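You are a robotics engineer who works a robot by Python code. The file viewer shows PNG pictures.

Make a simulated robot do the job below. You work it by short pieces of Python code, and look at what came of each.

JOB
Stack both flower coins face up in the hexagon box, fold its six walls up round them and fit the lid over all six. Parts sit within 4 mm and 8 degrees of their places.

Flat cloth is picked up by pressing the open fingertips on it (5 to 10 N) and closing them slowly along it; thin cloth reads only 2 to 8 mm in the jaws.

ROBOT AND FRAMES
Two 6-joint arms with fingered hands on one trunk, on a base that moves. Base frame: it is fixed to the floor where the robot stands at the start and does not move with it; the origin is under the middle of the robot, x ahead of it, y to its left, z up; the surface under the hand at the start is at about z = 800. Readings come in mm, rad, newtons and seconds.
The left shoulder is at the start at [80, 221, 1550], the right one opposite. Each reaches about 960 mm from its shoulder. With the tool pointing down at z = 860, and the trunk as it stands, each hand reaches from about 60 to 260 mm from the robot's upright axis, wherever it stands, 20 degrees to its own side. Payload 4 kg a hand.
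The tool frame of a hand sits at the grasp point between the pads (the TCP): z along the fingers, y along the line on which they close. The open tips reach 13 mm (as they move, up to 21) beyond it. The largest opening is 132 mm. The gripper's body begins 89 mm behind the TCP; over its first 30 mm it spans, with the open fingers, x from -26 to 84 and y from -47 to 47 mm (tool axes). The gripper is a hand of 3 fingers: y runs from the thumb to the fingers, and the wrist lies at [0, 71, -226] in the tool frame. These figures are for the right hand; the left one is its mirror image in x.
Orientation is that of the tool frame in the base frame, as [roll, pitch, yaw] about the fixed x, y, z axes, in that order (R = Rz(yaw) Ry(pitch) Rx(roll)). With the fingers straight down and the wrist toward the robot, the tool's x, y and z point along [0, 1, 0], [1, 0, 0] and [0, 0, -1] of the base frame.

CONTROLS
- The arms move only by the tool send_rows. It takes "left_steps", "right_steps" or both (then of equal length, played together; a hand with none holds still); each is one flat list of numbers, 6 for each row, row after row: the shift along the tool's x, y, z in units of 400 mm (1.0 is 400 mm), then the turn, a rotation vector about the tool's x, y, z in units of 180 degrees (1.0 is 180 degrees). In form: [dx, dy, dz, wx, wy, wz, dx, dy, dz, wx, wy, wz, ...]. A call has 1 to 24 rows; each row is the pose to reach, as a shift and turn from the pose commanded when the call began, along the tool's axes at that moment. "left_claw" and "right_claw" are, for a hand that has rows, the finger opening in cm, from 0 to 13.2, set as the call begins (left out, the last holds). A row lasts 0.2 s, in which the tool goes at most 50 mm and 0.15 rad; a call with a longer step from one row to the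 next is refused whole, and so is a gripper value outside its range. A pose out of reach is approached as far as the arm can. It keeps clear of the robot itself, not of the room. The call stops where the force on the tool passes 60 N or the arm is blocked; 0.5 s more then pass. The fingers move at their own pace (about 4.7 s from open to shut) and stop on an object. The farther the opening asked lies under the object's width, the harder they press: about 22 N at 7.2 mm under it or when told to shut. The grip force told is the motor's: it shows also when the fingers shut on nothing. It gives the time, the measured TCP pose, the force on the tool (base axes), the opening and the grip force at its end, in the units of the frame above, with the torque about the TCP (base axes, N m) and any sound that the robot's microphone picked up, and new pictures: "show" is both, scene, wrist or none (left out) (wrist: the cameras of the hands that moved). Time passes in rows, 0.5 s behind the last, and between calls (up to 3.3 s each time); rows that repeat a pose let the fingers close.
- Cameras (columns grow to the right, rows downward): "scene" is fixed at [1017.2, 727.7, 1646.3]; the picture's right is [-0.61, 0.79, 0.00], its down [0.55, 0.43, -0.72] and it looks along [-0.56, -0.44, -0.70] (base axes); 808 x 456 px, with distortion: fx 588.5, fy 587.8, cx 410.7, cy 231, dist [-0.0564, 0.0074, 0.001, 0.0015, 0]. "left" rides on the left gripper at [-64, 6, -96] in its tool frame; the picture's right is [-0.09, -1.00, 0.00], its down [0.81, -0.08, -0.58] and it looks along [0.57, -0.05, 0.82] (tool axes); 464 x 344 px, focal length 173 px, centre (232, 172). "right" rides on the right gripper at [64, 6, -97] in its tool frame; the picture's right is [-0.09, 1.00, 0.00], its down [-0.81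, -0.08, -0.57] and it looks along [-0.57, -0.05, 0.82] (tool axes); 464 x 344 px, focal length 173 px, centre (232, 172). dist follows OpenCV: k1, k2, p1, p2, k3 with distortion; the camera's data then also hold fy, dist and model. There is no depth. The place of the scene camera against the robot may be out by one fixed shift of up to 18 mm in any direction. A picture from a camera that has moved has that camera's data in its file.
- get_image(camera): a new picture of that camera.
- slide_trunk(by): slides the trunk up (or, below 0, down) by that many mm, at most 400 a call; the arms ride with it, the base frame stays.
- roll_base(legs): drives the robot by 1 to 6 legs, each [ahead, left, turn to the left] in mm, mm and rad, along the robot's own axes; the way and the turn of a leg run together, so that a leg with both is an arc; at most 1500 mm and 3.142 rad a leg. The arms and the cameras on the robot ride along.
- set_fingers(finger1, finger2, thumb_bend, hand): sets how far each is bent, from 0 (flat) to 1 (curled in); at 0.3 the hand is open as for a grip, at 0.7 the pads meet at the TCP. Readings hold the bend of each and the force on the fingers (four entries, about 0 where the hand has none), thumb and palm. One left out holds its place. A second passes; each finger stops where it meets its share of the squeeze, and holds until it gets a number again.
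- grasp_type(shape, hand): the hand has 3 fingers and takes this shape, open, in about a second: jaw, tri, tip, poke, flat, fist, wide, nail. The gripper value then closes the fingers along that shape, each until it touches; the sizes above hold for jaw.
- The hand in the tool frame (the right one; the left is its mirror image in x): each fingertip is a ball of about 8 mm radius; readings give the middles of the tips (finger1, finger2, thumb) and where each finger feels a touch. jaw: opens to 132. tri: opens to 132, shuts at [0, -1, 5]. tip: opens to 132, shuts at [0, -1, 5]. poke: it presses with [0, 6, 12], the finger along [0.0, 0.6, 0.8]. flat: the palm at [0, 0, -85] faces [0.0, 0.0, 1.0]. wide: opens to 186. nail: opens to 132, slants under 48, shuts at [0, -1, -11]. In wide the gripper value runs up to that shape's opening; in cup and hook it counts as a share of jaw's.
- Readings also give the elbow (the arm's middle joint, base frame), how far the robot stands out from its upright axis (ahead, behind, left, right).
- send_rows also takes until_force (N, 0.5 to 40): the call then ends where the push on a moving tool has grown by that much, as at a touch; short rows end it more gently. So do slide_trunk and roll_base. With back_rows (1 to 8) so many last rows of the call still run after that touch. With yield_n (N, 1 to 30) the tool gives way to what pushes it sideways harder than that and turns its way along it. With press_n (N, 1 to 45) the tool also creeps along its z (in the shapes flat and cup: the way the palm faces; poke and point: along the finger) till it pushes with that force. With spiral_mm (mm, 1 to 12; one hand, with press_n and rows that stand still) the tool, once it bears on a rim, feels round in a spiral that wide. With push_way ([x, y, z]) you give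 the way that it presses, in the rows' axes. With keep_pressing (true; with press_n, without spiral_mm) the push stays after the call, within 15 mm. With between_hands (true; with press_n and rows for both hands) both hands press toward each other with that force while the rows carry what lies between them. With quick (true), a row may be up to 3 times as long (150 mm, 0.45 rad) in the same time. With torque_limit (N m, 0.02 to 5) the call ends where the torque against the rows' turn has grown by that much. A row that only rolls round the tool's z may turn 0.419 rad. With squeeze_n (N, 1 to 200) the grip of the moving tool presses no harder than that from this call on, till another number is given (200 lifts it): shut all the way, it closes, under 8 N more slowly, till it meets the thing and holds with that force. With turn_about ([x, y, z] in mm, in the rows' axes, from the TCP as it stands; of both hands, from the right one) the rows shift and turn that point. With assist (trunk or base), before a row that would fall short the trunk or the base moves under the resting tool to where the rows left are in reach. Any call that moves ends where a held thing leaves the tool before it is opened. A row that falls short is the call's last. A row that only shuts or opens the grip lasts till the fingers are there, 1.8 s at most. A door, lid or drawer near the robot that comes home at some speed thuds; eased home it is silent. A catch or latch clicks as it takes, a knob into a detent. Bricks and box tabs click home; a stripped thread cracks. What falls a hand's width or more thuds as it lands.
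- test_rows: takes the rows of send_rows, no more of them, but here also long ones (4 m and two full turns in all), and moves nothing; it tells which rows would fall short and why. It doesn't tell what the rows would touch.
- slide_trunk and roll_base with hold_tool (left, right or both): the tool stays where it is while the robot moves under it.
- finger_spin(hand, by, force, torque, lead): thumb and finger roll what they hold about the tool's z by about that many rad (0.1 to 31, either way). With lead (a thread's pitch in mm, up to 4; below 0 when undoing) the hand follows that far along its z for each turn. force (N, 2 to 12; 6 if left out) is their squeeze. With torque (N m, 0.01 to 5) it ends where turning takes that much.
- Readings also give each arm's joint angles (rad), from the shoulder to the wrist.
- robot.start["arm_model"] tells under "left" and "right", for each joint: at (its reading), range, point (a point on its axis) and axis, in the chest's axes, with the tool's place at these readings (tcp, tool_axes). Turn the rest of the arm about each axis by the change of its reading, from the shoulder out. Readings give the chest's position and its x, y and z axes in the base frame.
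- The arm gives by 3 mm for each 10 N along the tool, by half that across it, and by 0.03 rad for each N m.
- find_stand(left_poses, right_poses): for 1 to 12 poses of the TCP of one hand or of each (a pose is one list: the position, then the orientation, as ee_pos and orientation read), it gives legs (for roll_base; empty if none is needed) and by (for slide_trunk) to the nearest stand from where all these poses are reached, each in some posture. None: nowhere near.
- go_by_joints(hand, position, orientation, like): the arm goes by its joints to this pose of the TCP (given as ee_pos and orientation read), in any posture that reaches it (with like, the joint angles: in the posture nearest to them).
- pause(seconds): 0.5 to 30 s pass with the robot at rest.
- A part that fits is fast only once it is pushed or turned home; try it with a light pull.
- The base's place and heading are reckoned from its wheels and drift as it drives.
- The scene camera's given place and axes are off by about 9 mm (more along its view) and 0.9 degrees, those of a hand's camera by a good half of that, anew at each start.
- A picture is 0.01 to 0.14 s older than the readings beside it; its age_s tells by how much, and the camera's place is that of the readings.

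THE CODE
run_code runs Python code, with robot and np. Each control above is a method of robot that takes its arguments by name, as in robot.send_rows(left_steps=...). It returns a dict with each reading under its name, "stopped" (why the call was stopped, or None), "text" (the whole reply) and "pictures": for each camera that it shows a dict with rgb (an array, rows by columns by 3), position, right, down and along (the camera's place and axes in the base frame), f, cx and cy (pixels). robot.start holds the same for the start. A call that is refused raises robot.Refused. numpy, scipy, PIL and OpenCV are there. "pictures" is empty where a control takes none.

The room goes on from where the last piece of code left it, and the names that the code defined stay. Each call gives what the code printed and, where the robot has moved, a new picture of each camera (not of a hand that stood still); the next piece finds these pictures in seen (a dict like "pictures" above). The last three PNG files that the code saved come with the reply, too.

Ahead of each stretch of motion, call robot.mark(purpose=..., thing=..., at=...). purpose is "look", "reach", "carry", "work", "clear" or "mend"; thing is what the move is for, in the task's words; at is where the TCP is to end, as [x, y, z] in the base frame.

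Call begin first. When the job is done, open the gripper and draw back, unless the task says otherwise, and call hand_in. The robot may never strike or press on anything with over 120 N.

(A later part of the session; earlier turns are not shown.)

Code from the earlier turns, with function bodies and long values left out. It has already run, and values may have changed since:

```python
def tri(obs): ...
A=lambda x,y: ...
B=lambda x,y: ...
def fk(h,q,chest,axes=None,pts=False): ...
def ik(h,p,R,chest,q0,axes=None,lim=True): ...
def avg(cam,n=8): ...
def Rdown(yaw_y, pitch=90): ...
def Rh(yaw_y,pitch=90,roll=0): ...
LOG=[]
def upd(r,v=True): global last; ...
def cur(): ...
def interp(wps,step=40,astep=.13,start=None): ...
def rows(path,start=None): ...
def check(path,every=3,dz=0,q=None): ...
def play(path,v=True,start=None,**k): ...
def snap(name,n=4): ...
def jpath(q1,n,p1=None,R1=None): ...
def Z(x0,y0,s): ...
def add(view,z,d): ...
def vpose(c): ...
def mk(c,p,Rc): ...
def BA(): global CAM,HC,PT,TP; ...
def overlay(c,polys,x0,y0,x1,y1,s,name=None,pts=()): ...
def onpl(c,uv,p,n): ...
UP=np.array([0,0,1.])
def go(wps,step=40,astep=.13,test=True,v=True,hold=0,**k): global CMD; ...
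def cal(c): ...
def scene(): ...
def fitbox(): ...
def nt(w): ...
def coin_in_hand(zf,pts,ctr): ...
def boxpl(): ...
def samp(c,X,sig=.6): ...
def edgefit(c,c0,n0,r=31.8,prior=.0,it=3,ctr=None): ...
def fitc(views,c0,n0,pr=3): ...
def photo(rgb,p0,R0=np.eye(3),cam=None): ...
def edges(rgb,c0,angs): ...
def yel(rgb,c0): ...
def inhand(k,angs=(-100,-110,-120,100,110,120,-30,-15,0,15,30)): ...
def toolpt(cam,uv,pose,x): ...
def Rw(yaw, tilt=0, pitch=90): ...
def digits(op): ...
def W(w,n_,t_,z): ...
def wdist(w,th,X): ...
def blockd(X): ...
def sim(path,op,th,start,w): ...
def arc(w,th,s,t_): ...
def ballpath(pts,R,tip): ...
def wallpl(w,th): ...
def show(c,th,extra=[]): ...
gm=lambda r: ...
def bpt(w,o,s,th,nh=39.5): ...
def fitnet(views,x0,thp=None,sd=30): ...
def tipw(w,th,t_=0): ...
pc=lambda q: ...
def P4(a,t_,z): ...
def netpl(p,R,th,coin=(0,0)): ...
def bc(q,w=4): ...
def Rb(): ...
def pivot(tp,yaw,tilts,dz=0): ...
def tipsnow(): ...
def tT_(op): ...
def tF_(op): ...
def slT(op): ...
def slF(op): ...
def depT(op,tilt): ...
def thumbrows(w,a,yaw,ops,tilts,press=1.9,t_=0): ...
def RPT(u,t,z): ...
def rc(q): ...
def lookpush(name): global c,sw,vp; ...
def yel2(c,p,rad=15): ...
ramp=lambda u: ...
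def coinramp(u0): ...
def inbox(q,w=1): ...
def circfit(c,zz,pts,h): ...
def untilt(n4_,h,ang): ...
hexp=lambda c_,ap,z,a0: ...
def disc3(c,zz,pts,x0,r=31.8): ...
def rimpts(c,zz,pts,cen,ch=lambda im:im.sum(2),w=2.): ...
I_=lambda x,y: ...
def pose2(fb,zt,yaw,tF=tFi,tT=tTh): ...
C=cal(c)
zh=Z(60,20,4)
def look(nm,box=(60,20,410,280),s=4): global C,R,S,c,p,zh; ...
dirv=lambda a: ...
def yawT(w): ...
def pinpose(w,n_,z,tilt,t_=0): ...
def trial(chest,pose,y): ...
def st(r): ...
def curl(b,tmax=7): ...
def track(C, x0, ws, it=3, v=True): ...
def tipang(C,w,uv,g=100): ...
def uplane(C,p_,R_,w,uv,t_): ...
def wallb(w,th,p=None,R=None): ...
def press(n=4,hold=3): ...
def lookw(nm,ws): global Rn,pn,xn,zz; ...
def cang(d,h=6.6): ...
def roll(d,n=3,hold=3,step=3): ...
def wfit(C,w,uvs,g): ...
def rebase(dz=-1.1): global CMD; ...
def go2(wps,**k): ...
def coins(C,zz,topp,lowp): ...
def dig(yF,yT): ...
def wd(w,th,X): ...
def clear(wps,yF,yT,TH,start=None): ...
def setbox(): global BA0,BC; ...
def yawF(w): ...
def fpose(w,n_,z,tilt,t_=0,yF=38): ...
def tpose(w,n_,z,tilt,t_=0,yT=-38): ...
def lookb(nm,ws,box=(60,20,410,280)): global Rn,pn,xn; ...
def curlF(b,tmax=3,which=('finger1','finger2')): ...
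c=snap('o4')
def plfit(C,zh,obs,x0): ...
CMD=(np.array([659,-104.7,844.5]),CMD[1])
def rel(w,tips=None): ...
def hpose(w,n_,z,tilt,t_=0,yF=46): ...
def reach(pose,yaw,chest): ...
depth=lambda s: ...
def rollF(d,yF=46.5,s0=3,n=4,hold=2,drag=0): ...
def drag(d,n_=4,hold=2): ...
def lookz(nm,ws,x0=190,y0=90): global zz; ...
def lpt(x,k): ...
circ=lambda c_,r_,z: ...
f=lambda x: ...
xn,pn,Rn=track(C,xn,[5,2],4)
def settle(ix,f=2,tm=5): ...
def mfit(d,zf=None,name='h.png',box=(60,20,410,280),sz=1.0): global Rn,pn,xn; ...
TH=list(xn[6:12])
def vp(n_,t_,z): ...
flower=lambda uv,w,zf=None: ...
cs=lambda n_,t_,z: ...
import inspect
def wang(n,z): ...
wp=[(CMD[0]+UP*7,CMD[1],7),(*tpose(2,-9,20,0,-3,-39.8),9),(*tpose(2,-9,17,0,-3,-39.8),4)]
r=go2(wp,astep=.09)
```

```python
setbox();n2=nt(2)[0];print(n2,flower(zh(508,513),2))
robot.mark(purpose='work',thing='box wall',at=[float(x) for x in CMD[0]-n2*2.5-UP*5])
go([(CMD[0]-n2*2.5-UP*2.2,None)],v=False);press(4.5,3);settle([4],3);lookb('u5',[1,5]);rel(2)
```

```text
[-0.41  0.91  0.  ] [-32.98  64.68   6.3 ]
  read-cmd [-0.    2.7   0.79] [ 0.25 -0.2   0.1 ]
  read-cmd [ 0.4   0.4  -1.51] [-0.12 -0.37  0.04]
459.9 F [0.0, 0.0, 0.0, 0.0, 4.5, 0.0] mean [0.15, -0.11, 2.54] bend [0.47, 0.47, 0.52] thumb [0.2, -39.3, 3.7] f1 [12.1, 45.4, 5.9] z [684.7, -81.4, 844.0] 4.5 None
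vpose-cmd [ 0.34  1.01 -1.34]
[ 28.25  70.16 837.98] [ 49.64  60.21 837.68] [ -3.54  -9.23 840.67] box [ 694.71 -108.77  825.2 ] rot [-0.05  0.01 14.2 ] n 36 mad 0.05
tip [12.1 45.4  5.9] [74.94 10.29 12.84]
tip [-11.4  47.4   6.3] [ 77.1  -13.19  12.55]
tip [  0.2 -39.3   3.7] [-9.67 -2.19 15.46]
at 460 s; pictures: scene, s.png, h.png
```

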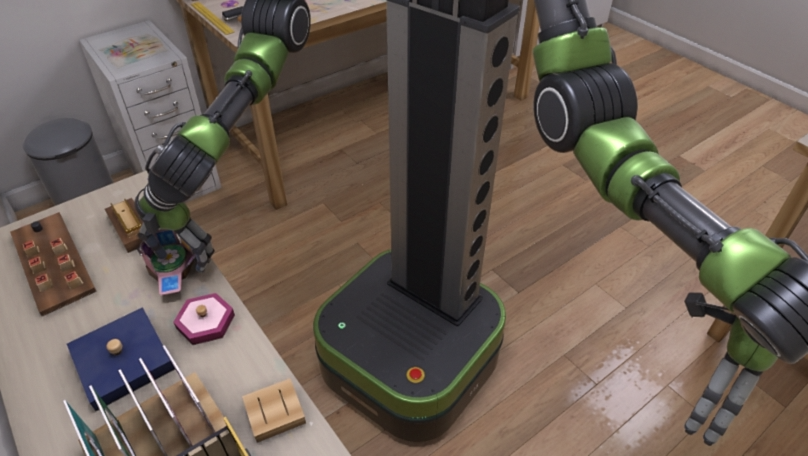

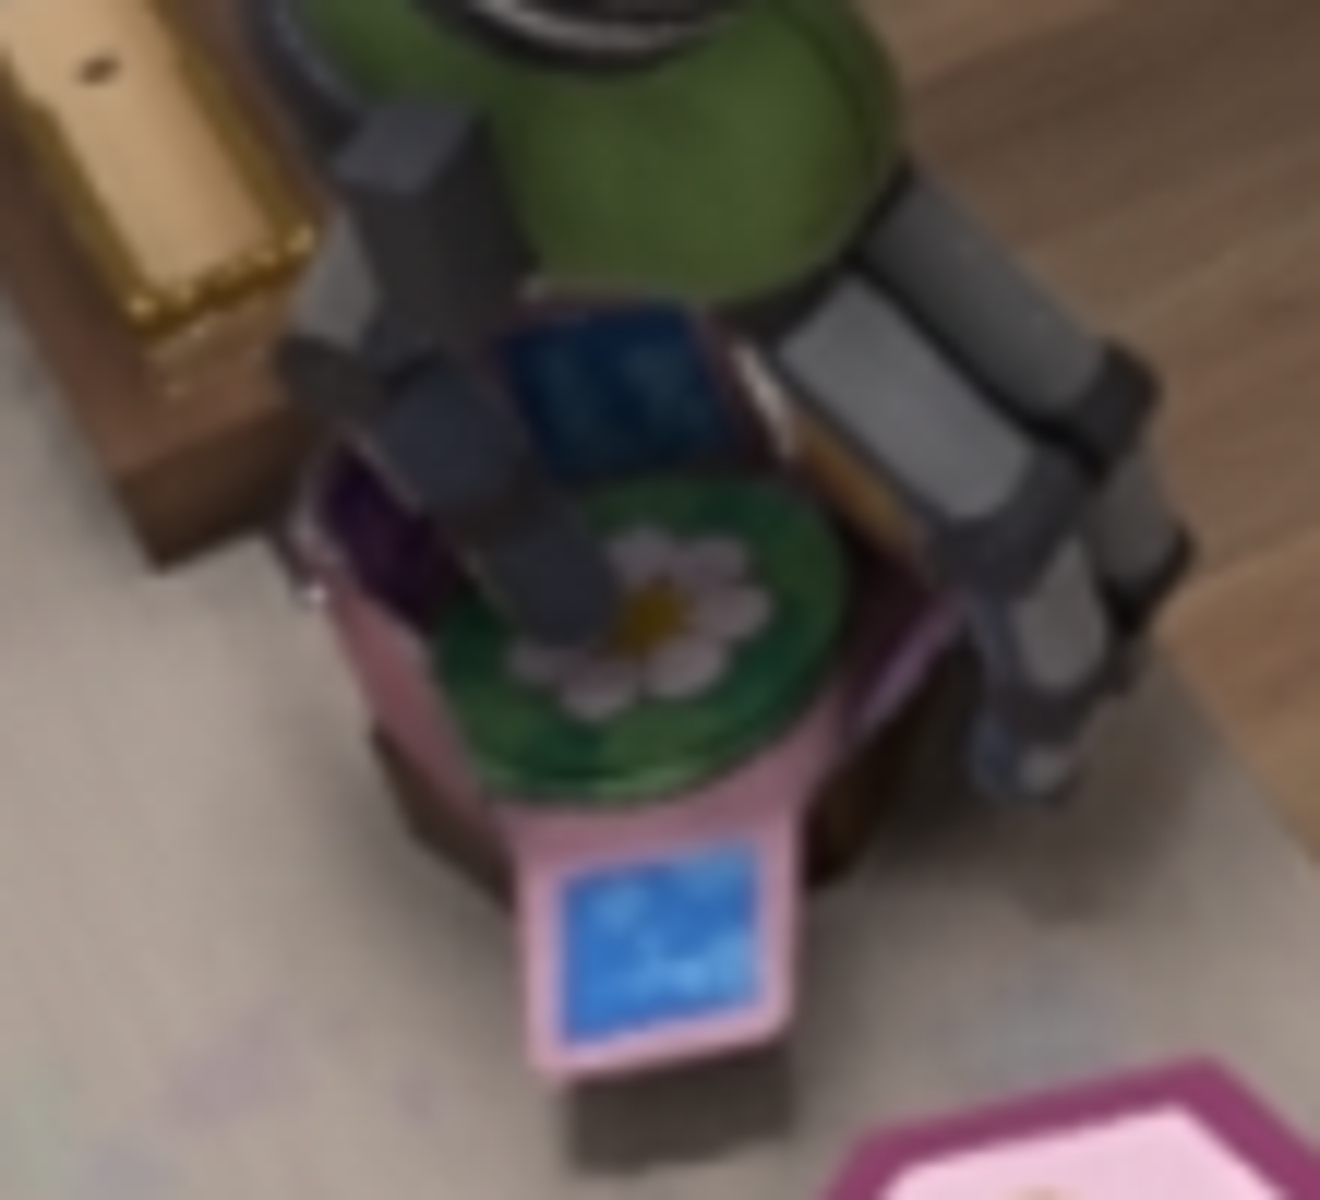

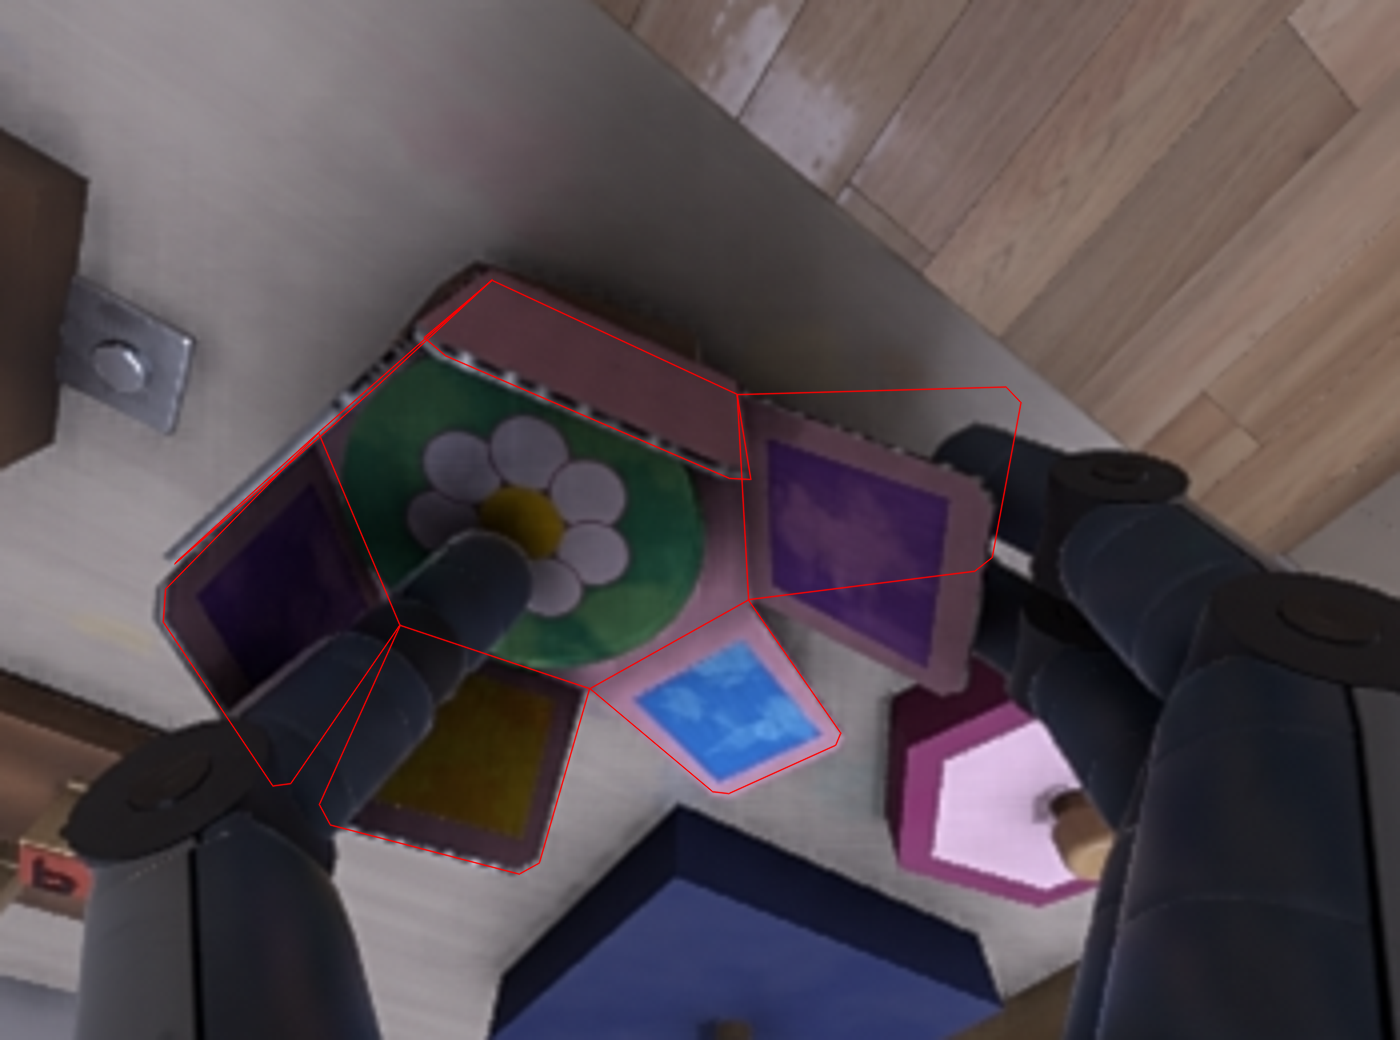

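```python
r=curlF(.72);lookb('u6',[5,0]);rel(2);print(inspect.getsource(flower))
```

```text
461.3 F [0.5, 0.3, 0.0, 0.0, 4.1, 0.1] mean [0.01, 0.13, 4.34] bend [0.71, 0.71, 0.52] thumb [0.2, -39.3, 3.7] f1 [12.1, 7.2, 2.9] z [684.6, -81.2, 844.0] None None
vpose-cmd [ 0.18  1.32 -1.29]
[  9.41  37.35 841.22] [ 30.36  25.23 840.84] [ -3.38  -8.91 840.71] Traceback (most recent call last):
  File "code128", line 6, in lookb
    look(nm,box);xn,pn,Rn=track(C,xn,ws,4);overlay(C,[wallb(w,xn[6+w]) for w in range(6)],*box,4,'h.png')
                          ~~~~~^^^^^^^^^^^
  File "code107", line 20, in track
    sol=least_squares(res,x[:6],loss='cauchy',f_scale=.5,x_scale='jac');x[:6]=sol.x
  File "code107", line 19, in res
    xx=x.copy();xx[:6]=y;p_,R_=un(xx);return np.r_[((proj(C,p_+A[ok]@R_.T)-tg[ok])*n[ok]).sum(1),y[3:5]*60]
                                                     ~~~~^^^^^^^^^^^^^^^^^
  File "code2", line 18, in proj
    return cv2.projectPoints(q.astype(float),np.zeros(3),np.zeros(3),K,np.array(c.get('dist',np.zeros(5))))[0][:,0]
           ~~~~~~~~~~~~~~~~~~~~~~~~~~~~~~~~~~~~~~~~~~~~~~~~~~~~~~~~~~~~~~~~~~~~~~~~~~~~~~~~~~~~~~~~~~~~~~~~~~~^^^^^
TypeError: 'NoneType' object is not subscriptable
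at 462 s; pictures: scene, right, s.png, h.png
```

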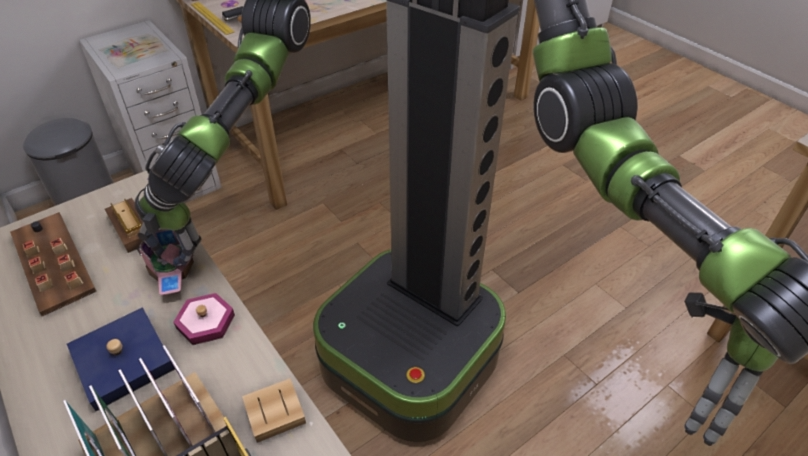

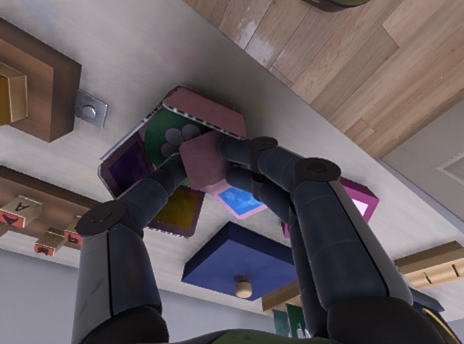

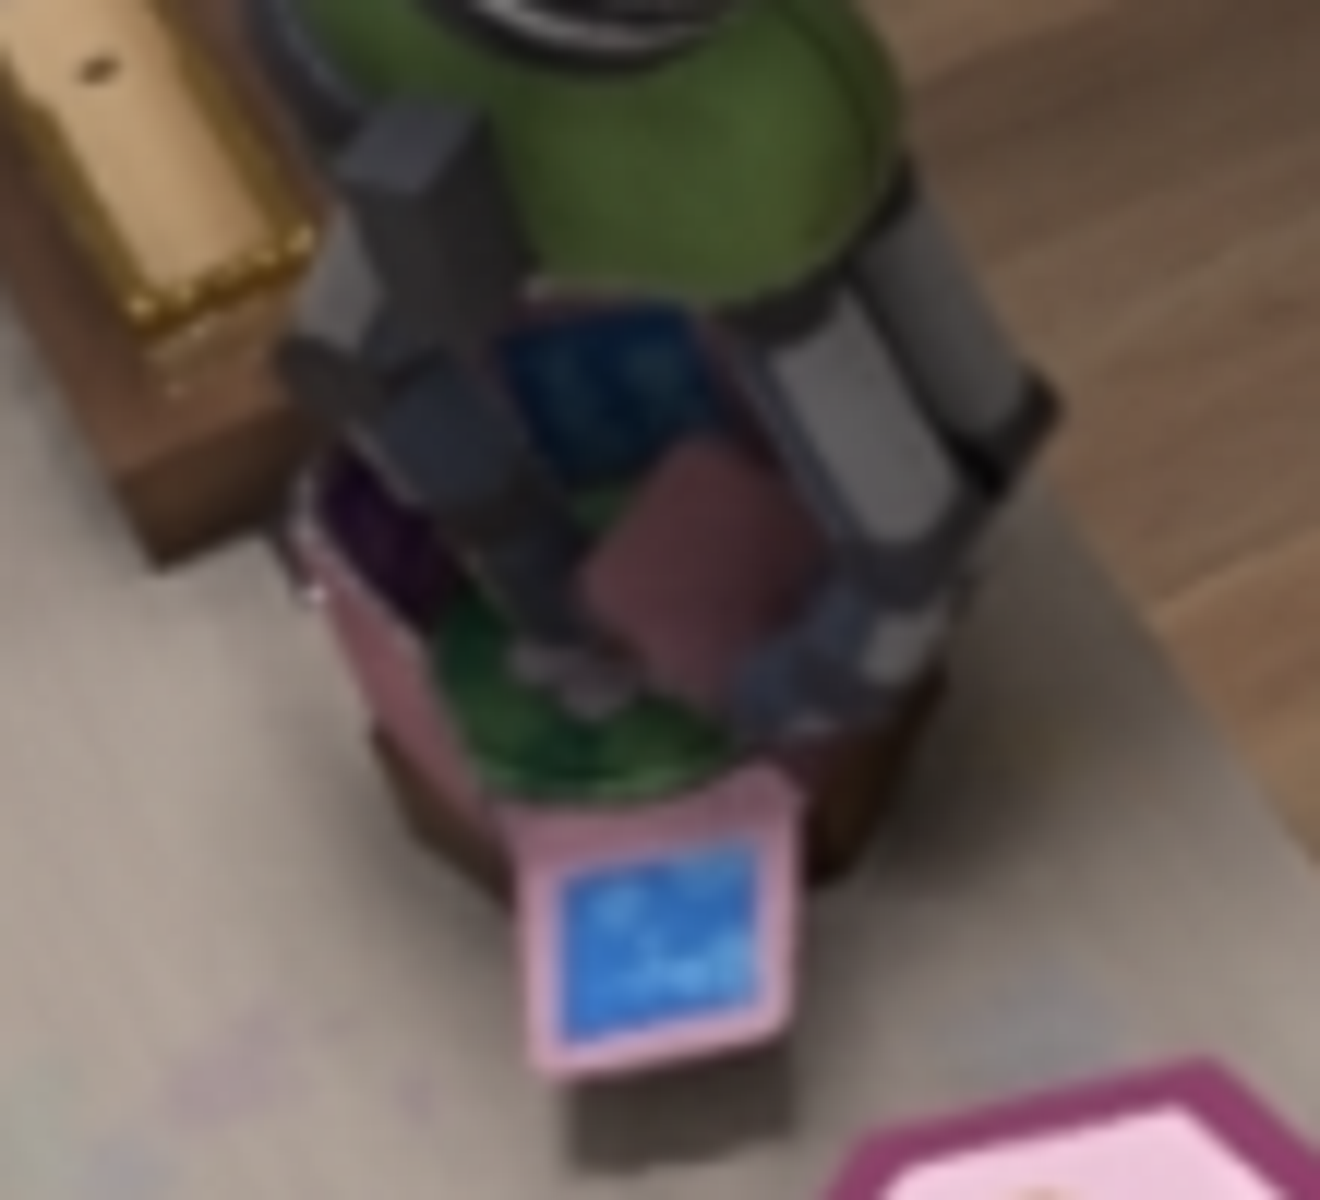

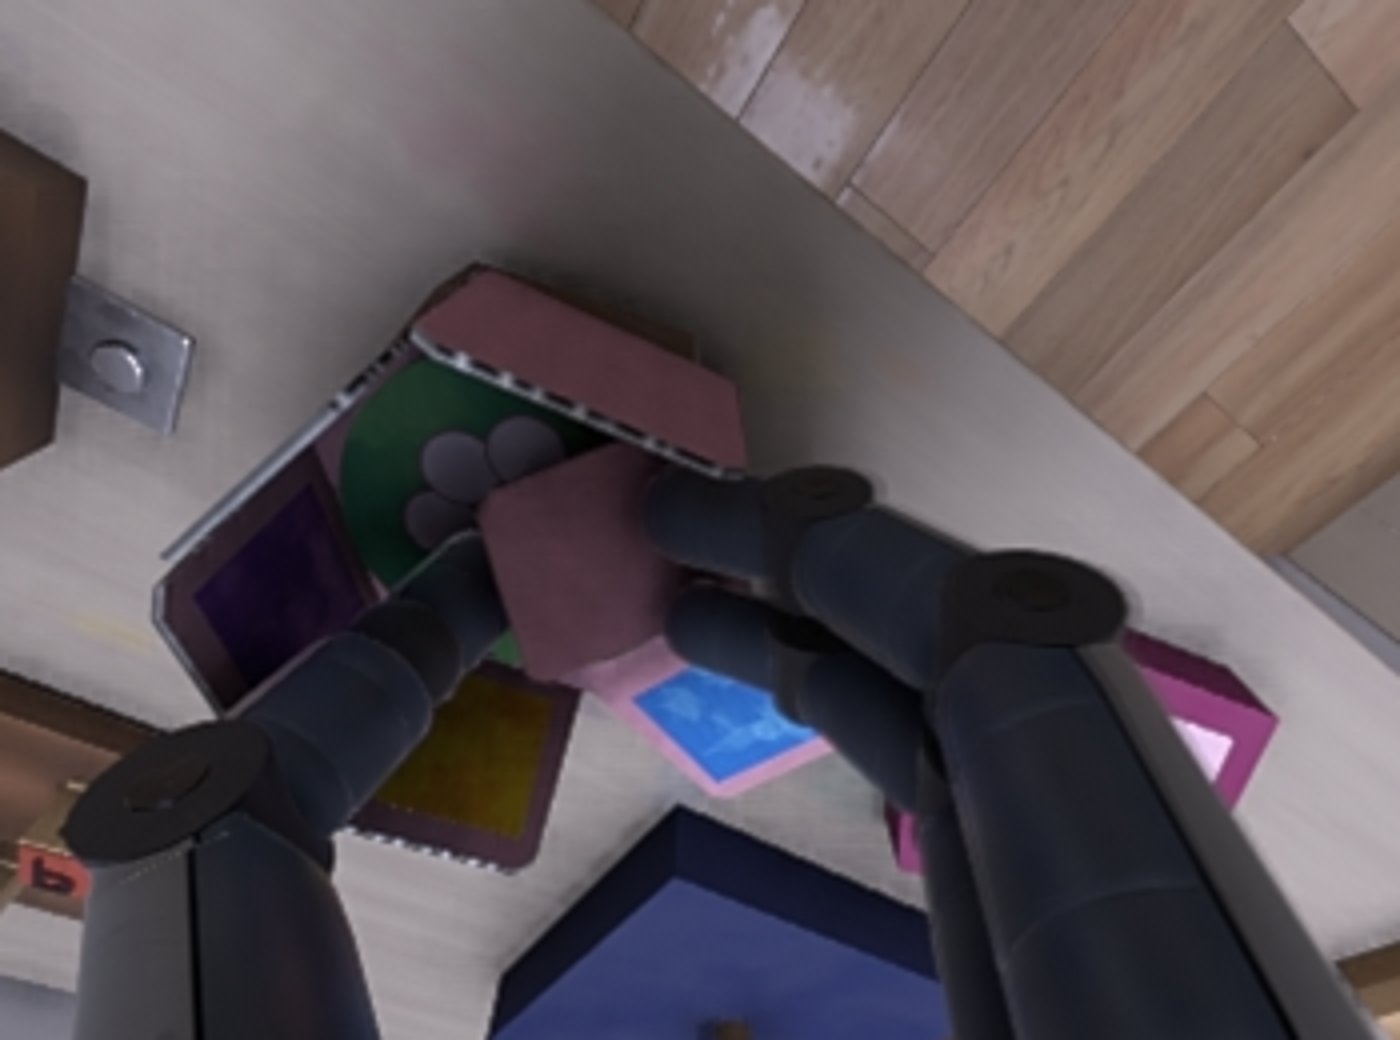

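```python
print(xn,tipang(C,2,zh(500,590),135)); rel(2); print(c.keys())
overlay(C,[wallb(w,xn[6+w] if w!=2 else tipang(C,2,zh(500,590),135)) for w in range(6)],60,20,410,280,4,'h.png')
```

```text
[ 694.71 -108.77  825.2    -0.      0.      0.25   88.65    0.      0.     84.38   91.02   89.43    7.91    4.7 ] 143.1
tip [12.1  7.2  2.9] [37.1  10.06 16.05]
tip [-12.1   7.1   3.4] [ 37.17 -14.14  15.67]
tip [  0.2 -39.3   3.7] [-9.32 -2.17 15.5 ]
dict_keys(['position', 'right', 'down', 'along', 'f', 'cx', 'cy', 'age_s', 'rgb', 'tcp', 'R', 'tips', 'base'])
at 462 s; pictures: h.png
```

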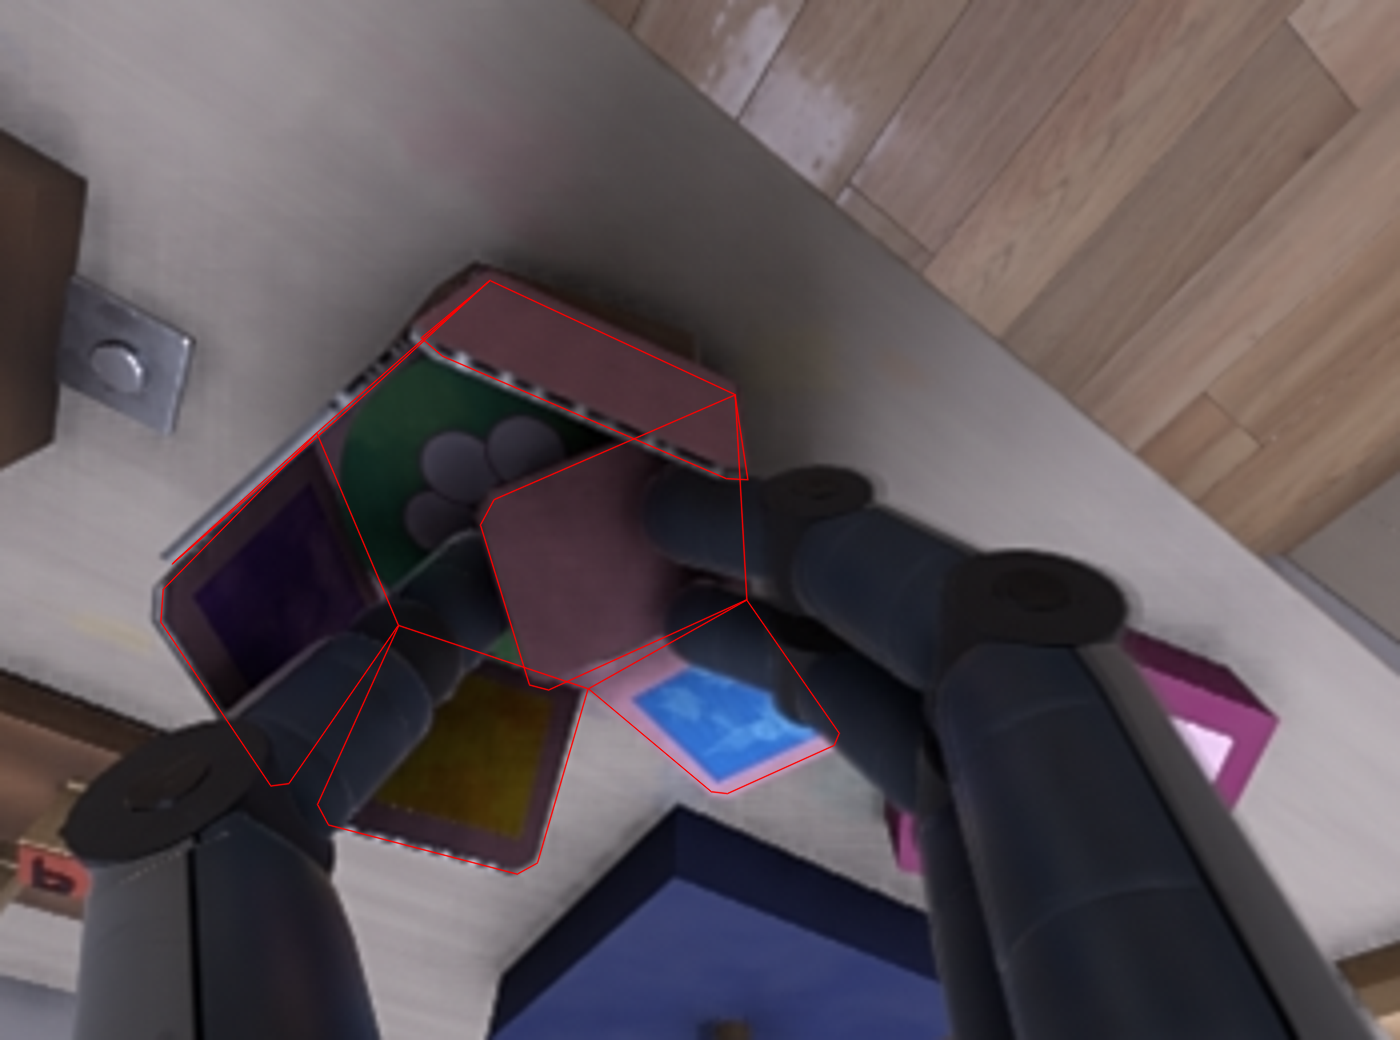

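```python
r=curlF(.735);st(upd(robot.pause(seconds=1.5),False));look('u7');rel(2)
```

```text
463.1 F [2.2, 0.1, 0.0, 0.0, 2.0, 0.1] mean [-0.51, 1.22, 4.61] bend [0.76, 0.73, 0.52] thumb [0.2, -39.3, 3.7] f1 [11.7, -4.7, -1.3] z [684.5, -81.0, 843.9] None None
463.7 F [0.0, 0.4, 0.0, 0.0, 3.5, 0.0] mean [-0.31, 0.53, 4.13] bend [0.68, 0.73, 0.52] thumb [0.2, -39.3, 3.7] f1 [12.1, 9.3, 6.6] z [684.5, -81.1, 843.9] None None
464.2 F [2.6, 0.1, 0.0, 0.0, 2.9, 0.0] mean [-0.72, 0.76, 4.3] bend [0.74, 0.73, 0.51] thumb [0.2, -39.3, 3.7] f1 [12.3, 0.4, 2.5] z [684.4, -80.9, 843.9] None None
465.7 F [1.8, 0.0, 0.0, 0.1, 3.3, 0.1] mean [-0.31, 1.1, 4.22] bend [0.74, 0.73, 0.51] thumb [0.2, -39.3, 3.7] f1 [12.3, 0.4, 2.5] z [684.4, -81.1, 843.9] None None
vpose-cmd [ 0.06  1.35 -1.45]
[  5.81  31.67 841.5 ] [ 27.48  20.41 842.51] [ -3.43  -8.79 840.52] tip [12.3  0.4  2.5] [30.38 10.31 16.32]
tip [-12.1   1.4   1.6] [ 31.55 -14.08  17.34]
tip [  0.2 -39.3   3.7] [-9.24 -2.07 15.31]
at 466 s; pictures: scene, s.png, h.png
```

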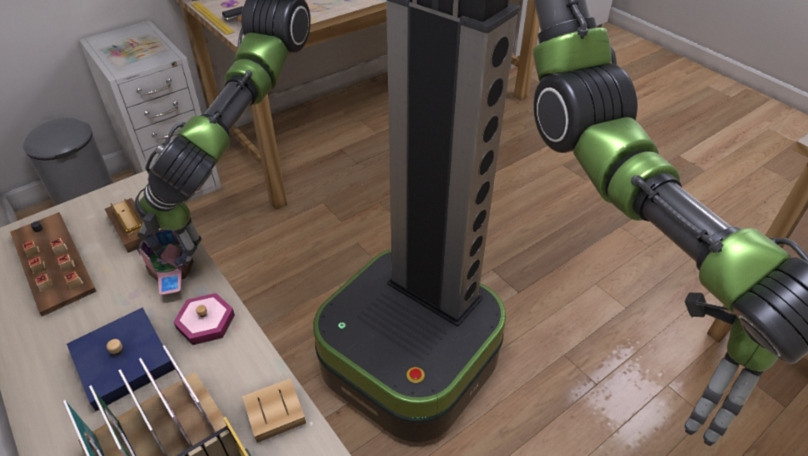

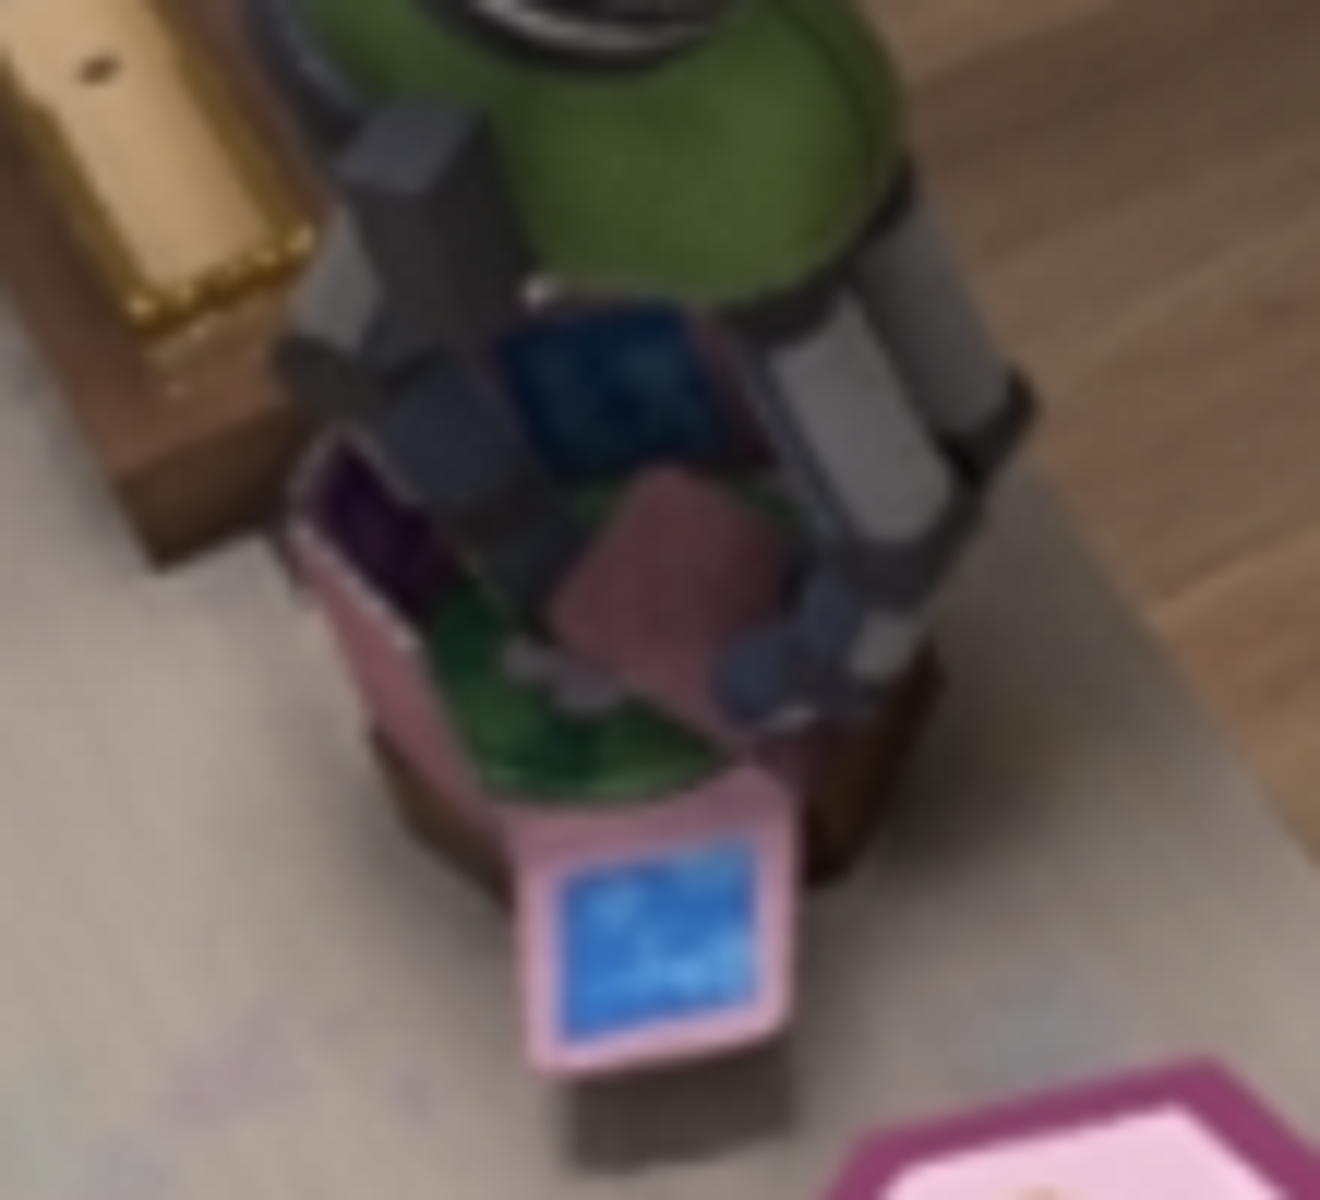

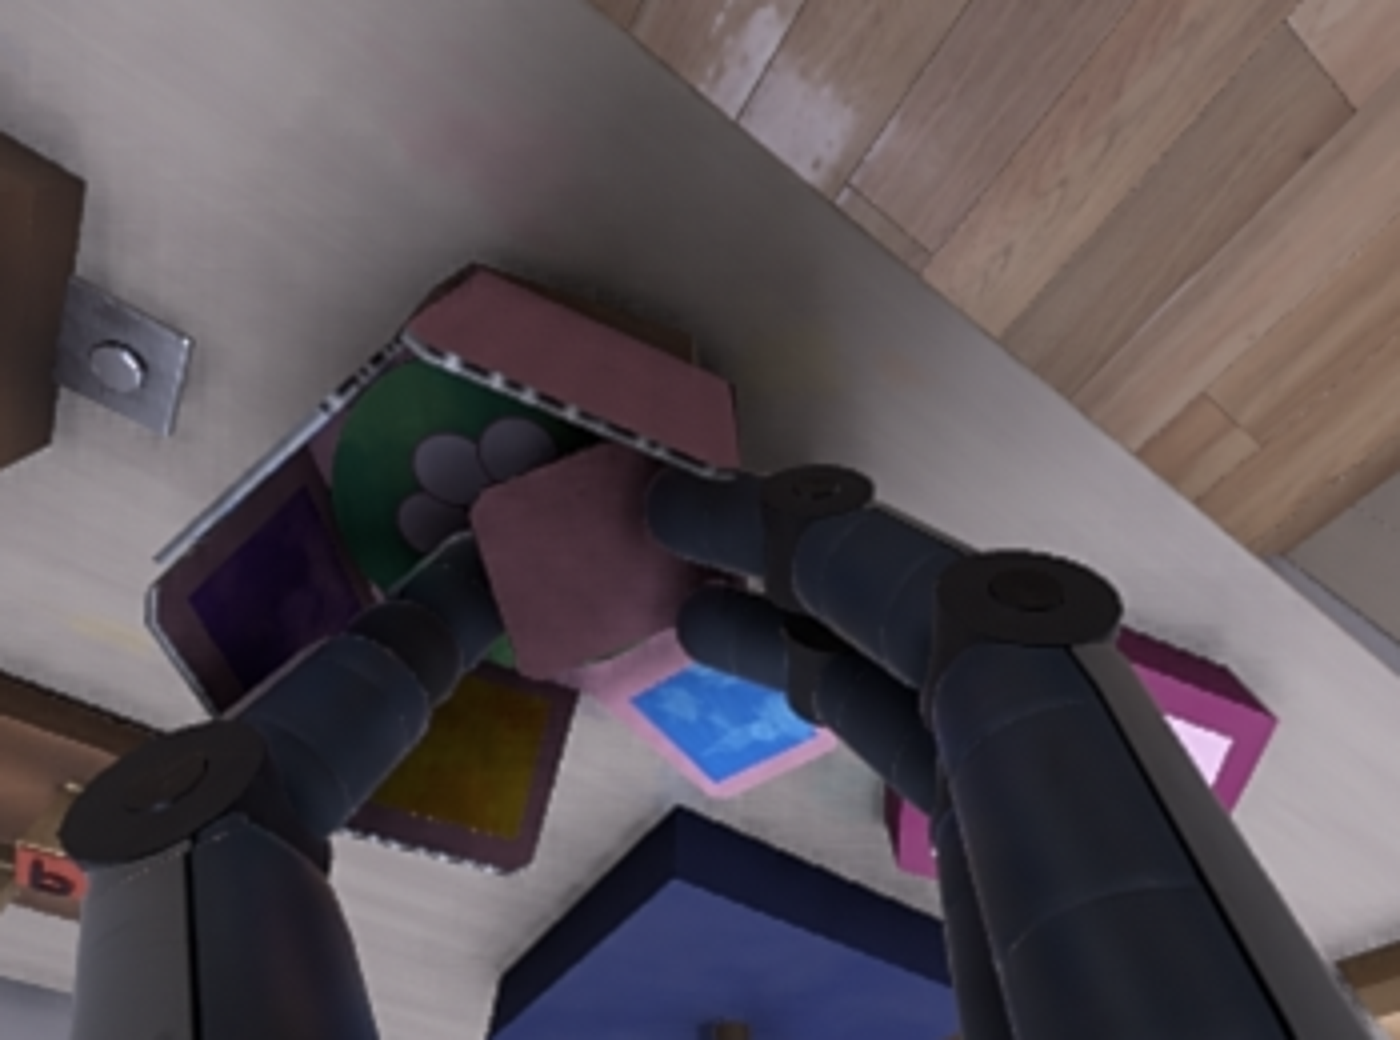

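```python
st(upd(robot.pause(seconds=3),False));r=curlF(.52);lookb('u8',[1,5]);rel(2)
```

```text
468.7 F [0.6, 0.0, 0.1, 0.1, 3.6, 0.0] mean [-0.38, 0.71, 4.12] bend [0.73, 0.73, 0.51] thumb [0.0, -40.2, 4.2] f1 [12.1, 0.6, 3.5] z [684.5, -81.3, 843.9] None None
470.2 F [0.0, 0.1, 0.0, 0.0, 3.9, 0.0] mean [-0.21, 0.04, 4.16] bend [0.54, 0.52, 0.51] thumb [0.0, -40.2, 4.2] f1 [11.5, 33.7, 6.7] z [684.5, -81.4, 843.8] None None
vpose-cmd [ 0.18  1.   -1.54]
[ 22.86  59.83 837.04] [ 44.52  50.77 838.33] [ -3.91  -9.99 839.97] box [ 694.84 -109.94  825.89] rot [ 0.02 -0.01 14.62] n 31 mad 0.04
tip [11.5 33.7  6.7] [64.5   8.92 11.13]
tip [-11.8  36.6   5.5] [ 67.4  -14.38  12.42]
tip [  0.  -40.2   4.2] [-9.39 -2.54 14.08]
at 470 s; pictures: scene, right, s.png, h.png
```

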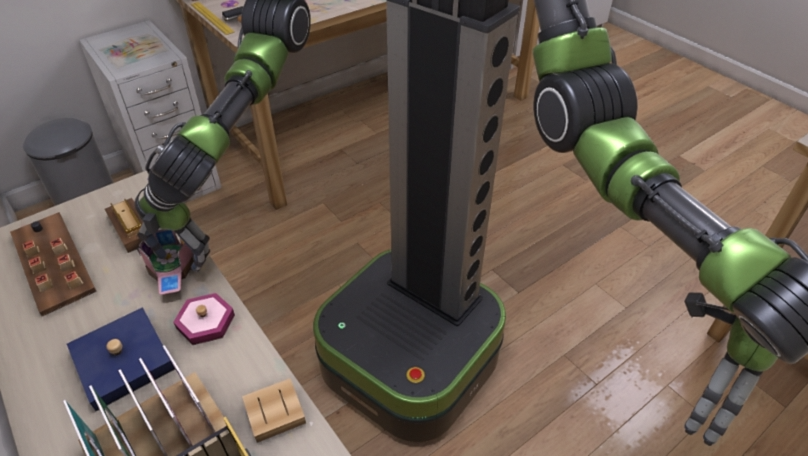

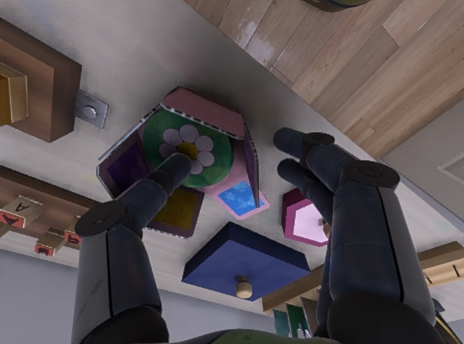

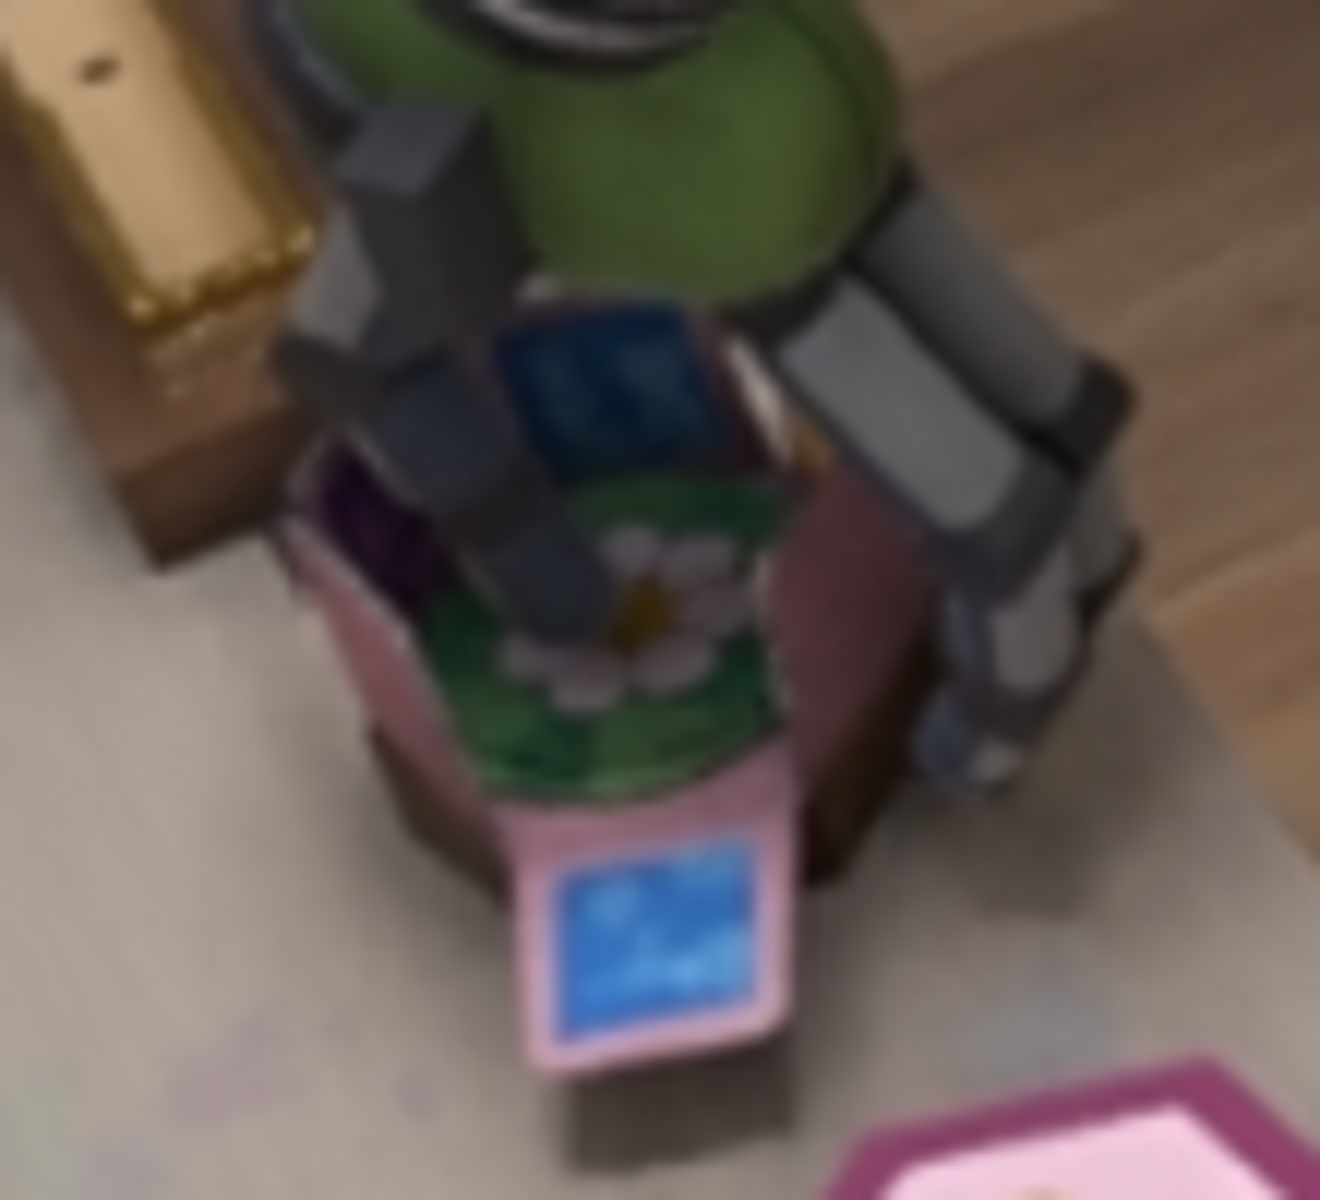

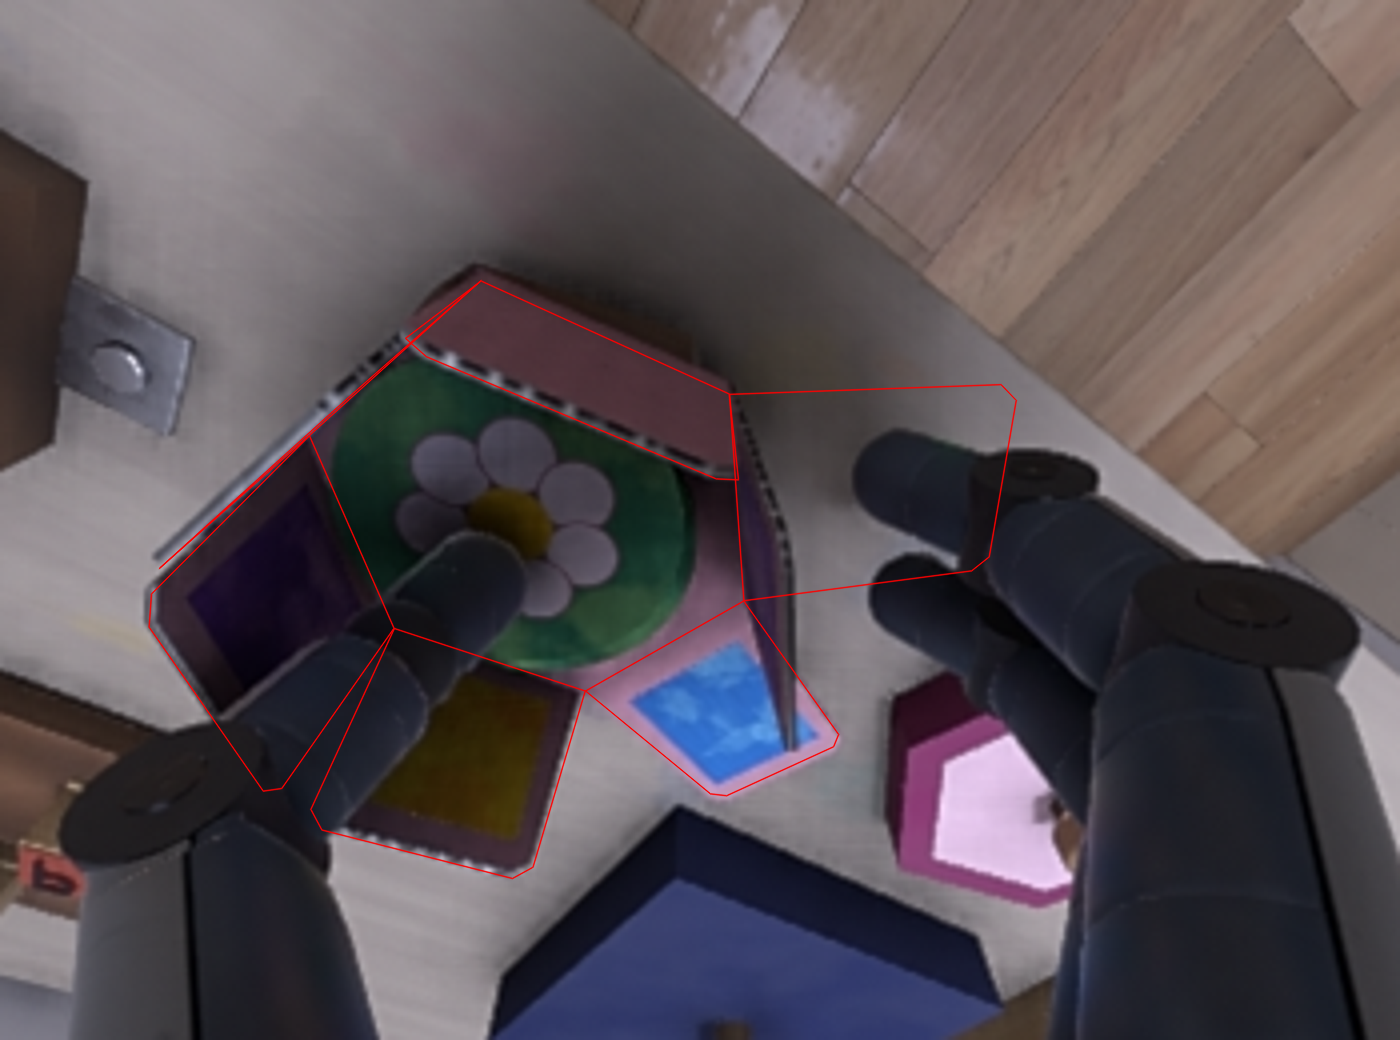

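```python
print(tipang(C,2,zh(794,660),90));xn[8]=85
mfit({(2,2):(792,575),(2,3):(795,735),(2,0):(730,387),(2,5):(745,601),(1,5):(585,690),(3,0):(480,270),(5,5):(308,436),(1,2):(836,746),(1,3):(727,797),(0,2):(512,873),(0,1):(531,862),(5,3):(151,620),(5,4):(152,590),(3,2):(428,351),(3,3):(715,471),(4,1):(157,557)})
xn[7]=0; print(flower((512,524),2),flower((512,524),1)); rel(2)
```

```text
83.8
box [ 694.85 -110.08  824.55   14.82] walls [87.55  2.23 83.5  84.21 89.69 88.76] res [-0.1 -2.3  0.2  3.1 -0.3  0.4 -0.3 -0.6  0.1 -0.5  0.1  1.1  0.4 -0.4 -0.5  0.3 -0.1 -0.2  0.1  0.2  0.4  0.1 -0.2  0.3  0.2 -0.3 -0.1 -0.1 -0.3 -0.   0.2
 -0.3]
[-3.75  3.37  6.3 ] [-4.79 -1.57  6.3 ]
tip [11.5 33.7  6.7] [64.65  8.65 12.49]
tip [-11.8  36.6   5.5] [ 67.47 -14.66  13.78]
tip [  0.  -40.2   4.2] [-9.28 -2.56 15.43]
at 470 s; pictures: h.png
```

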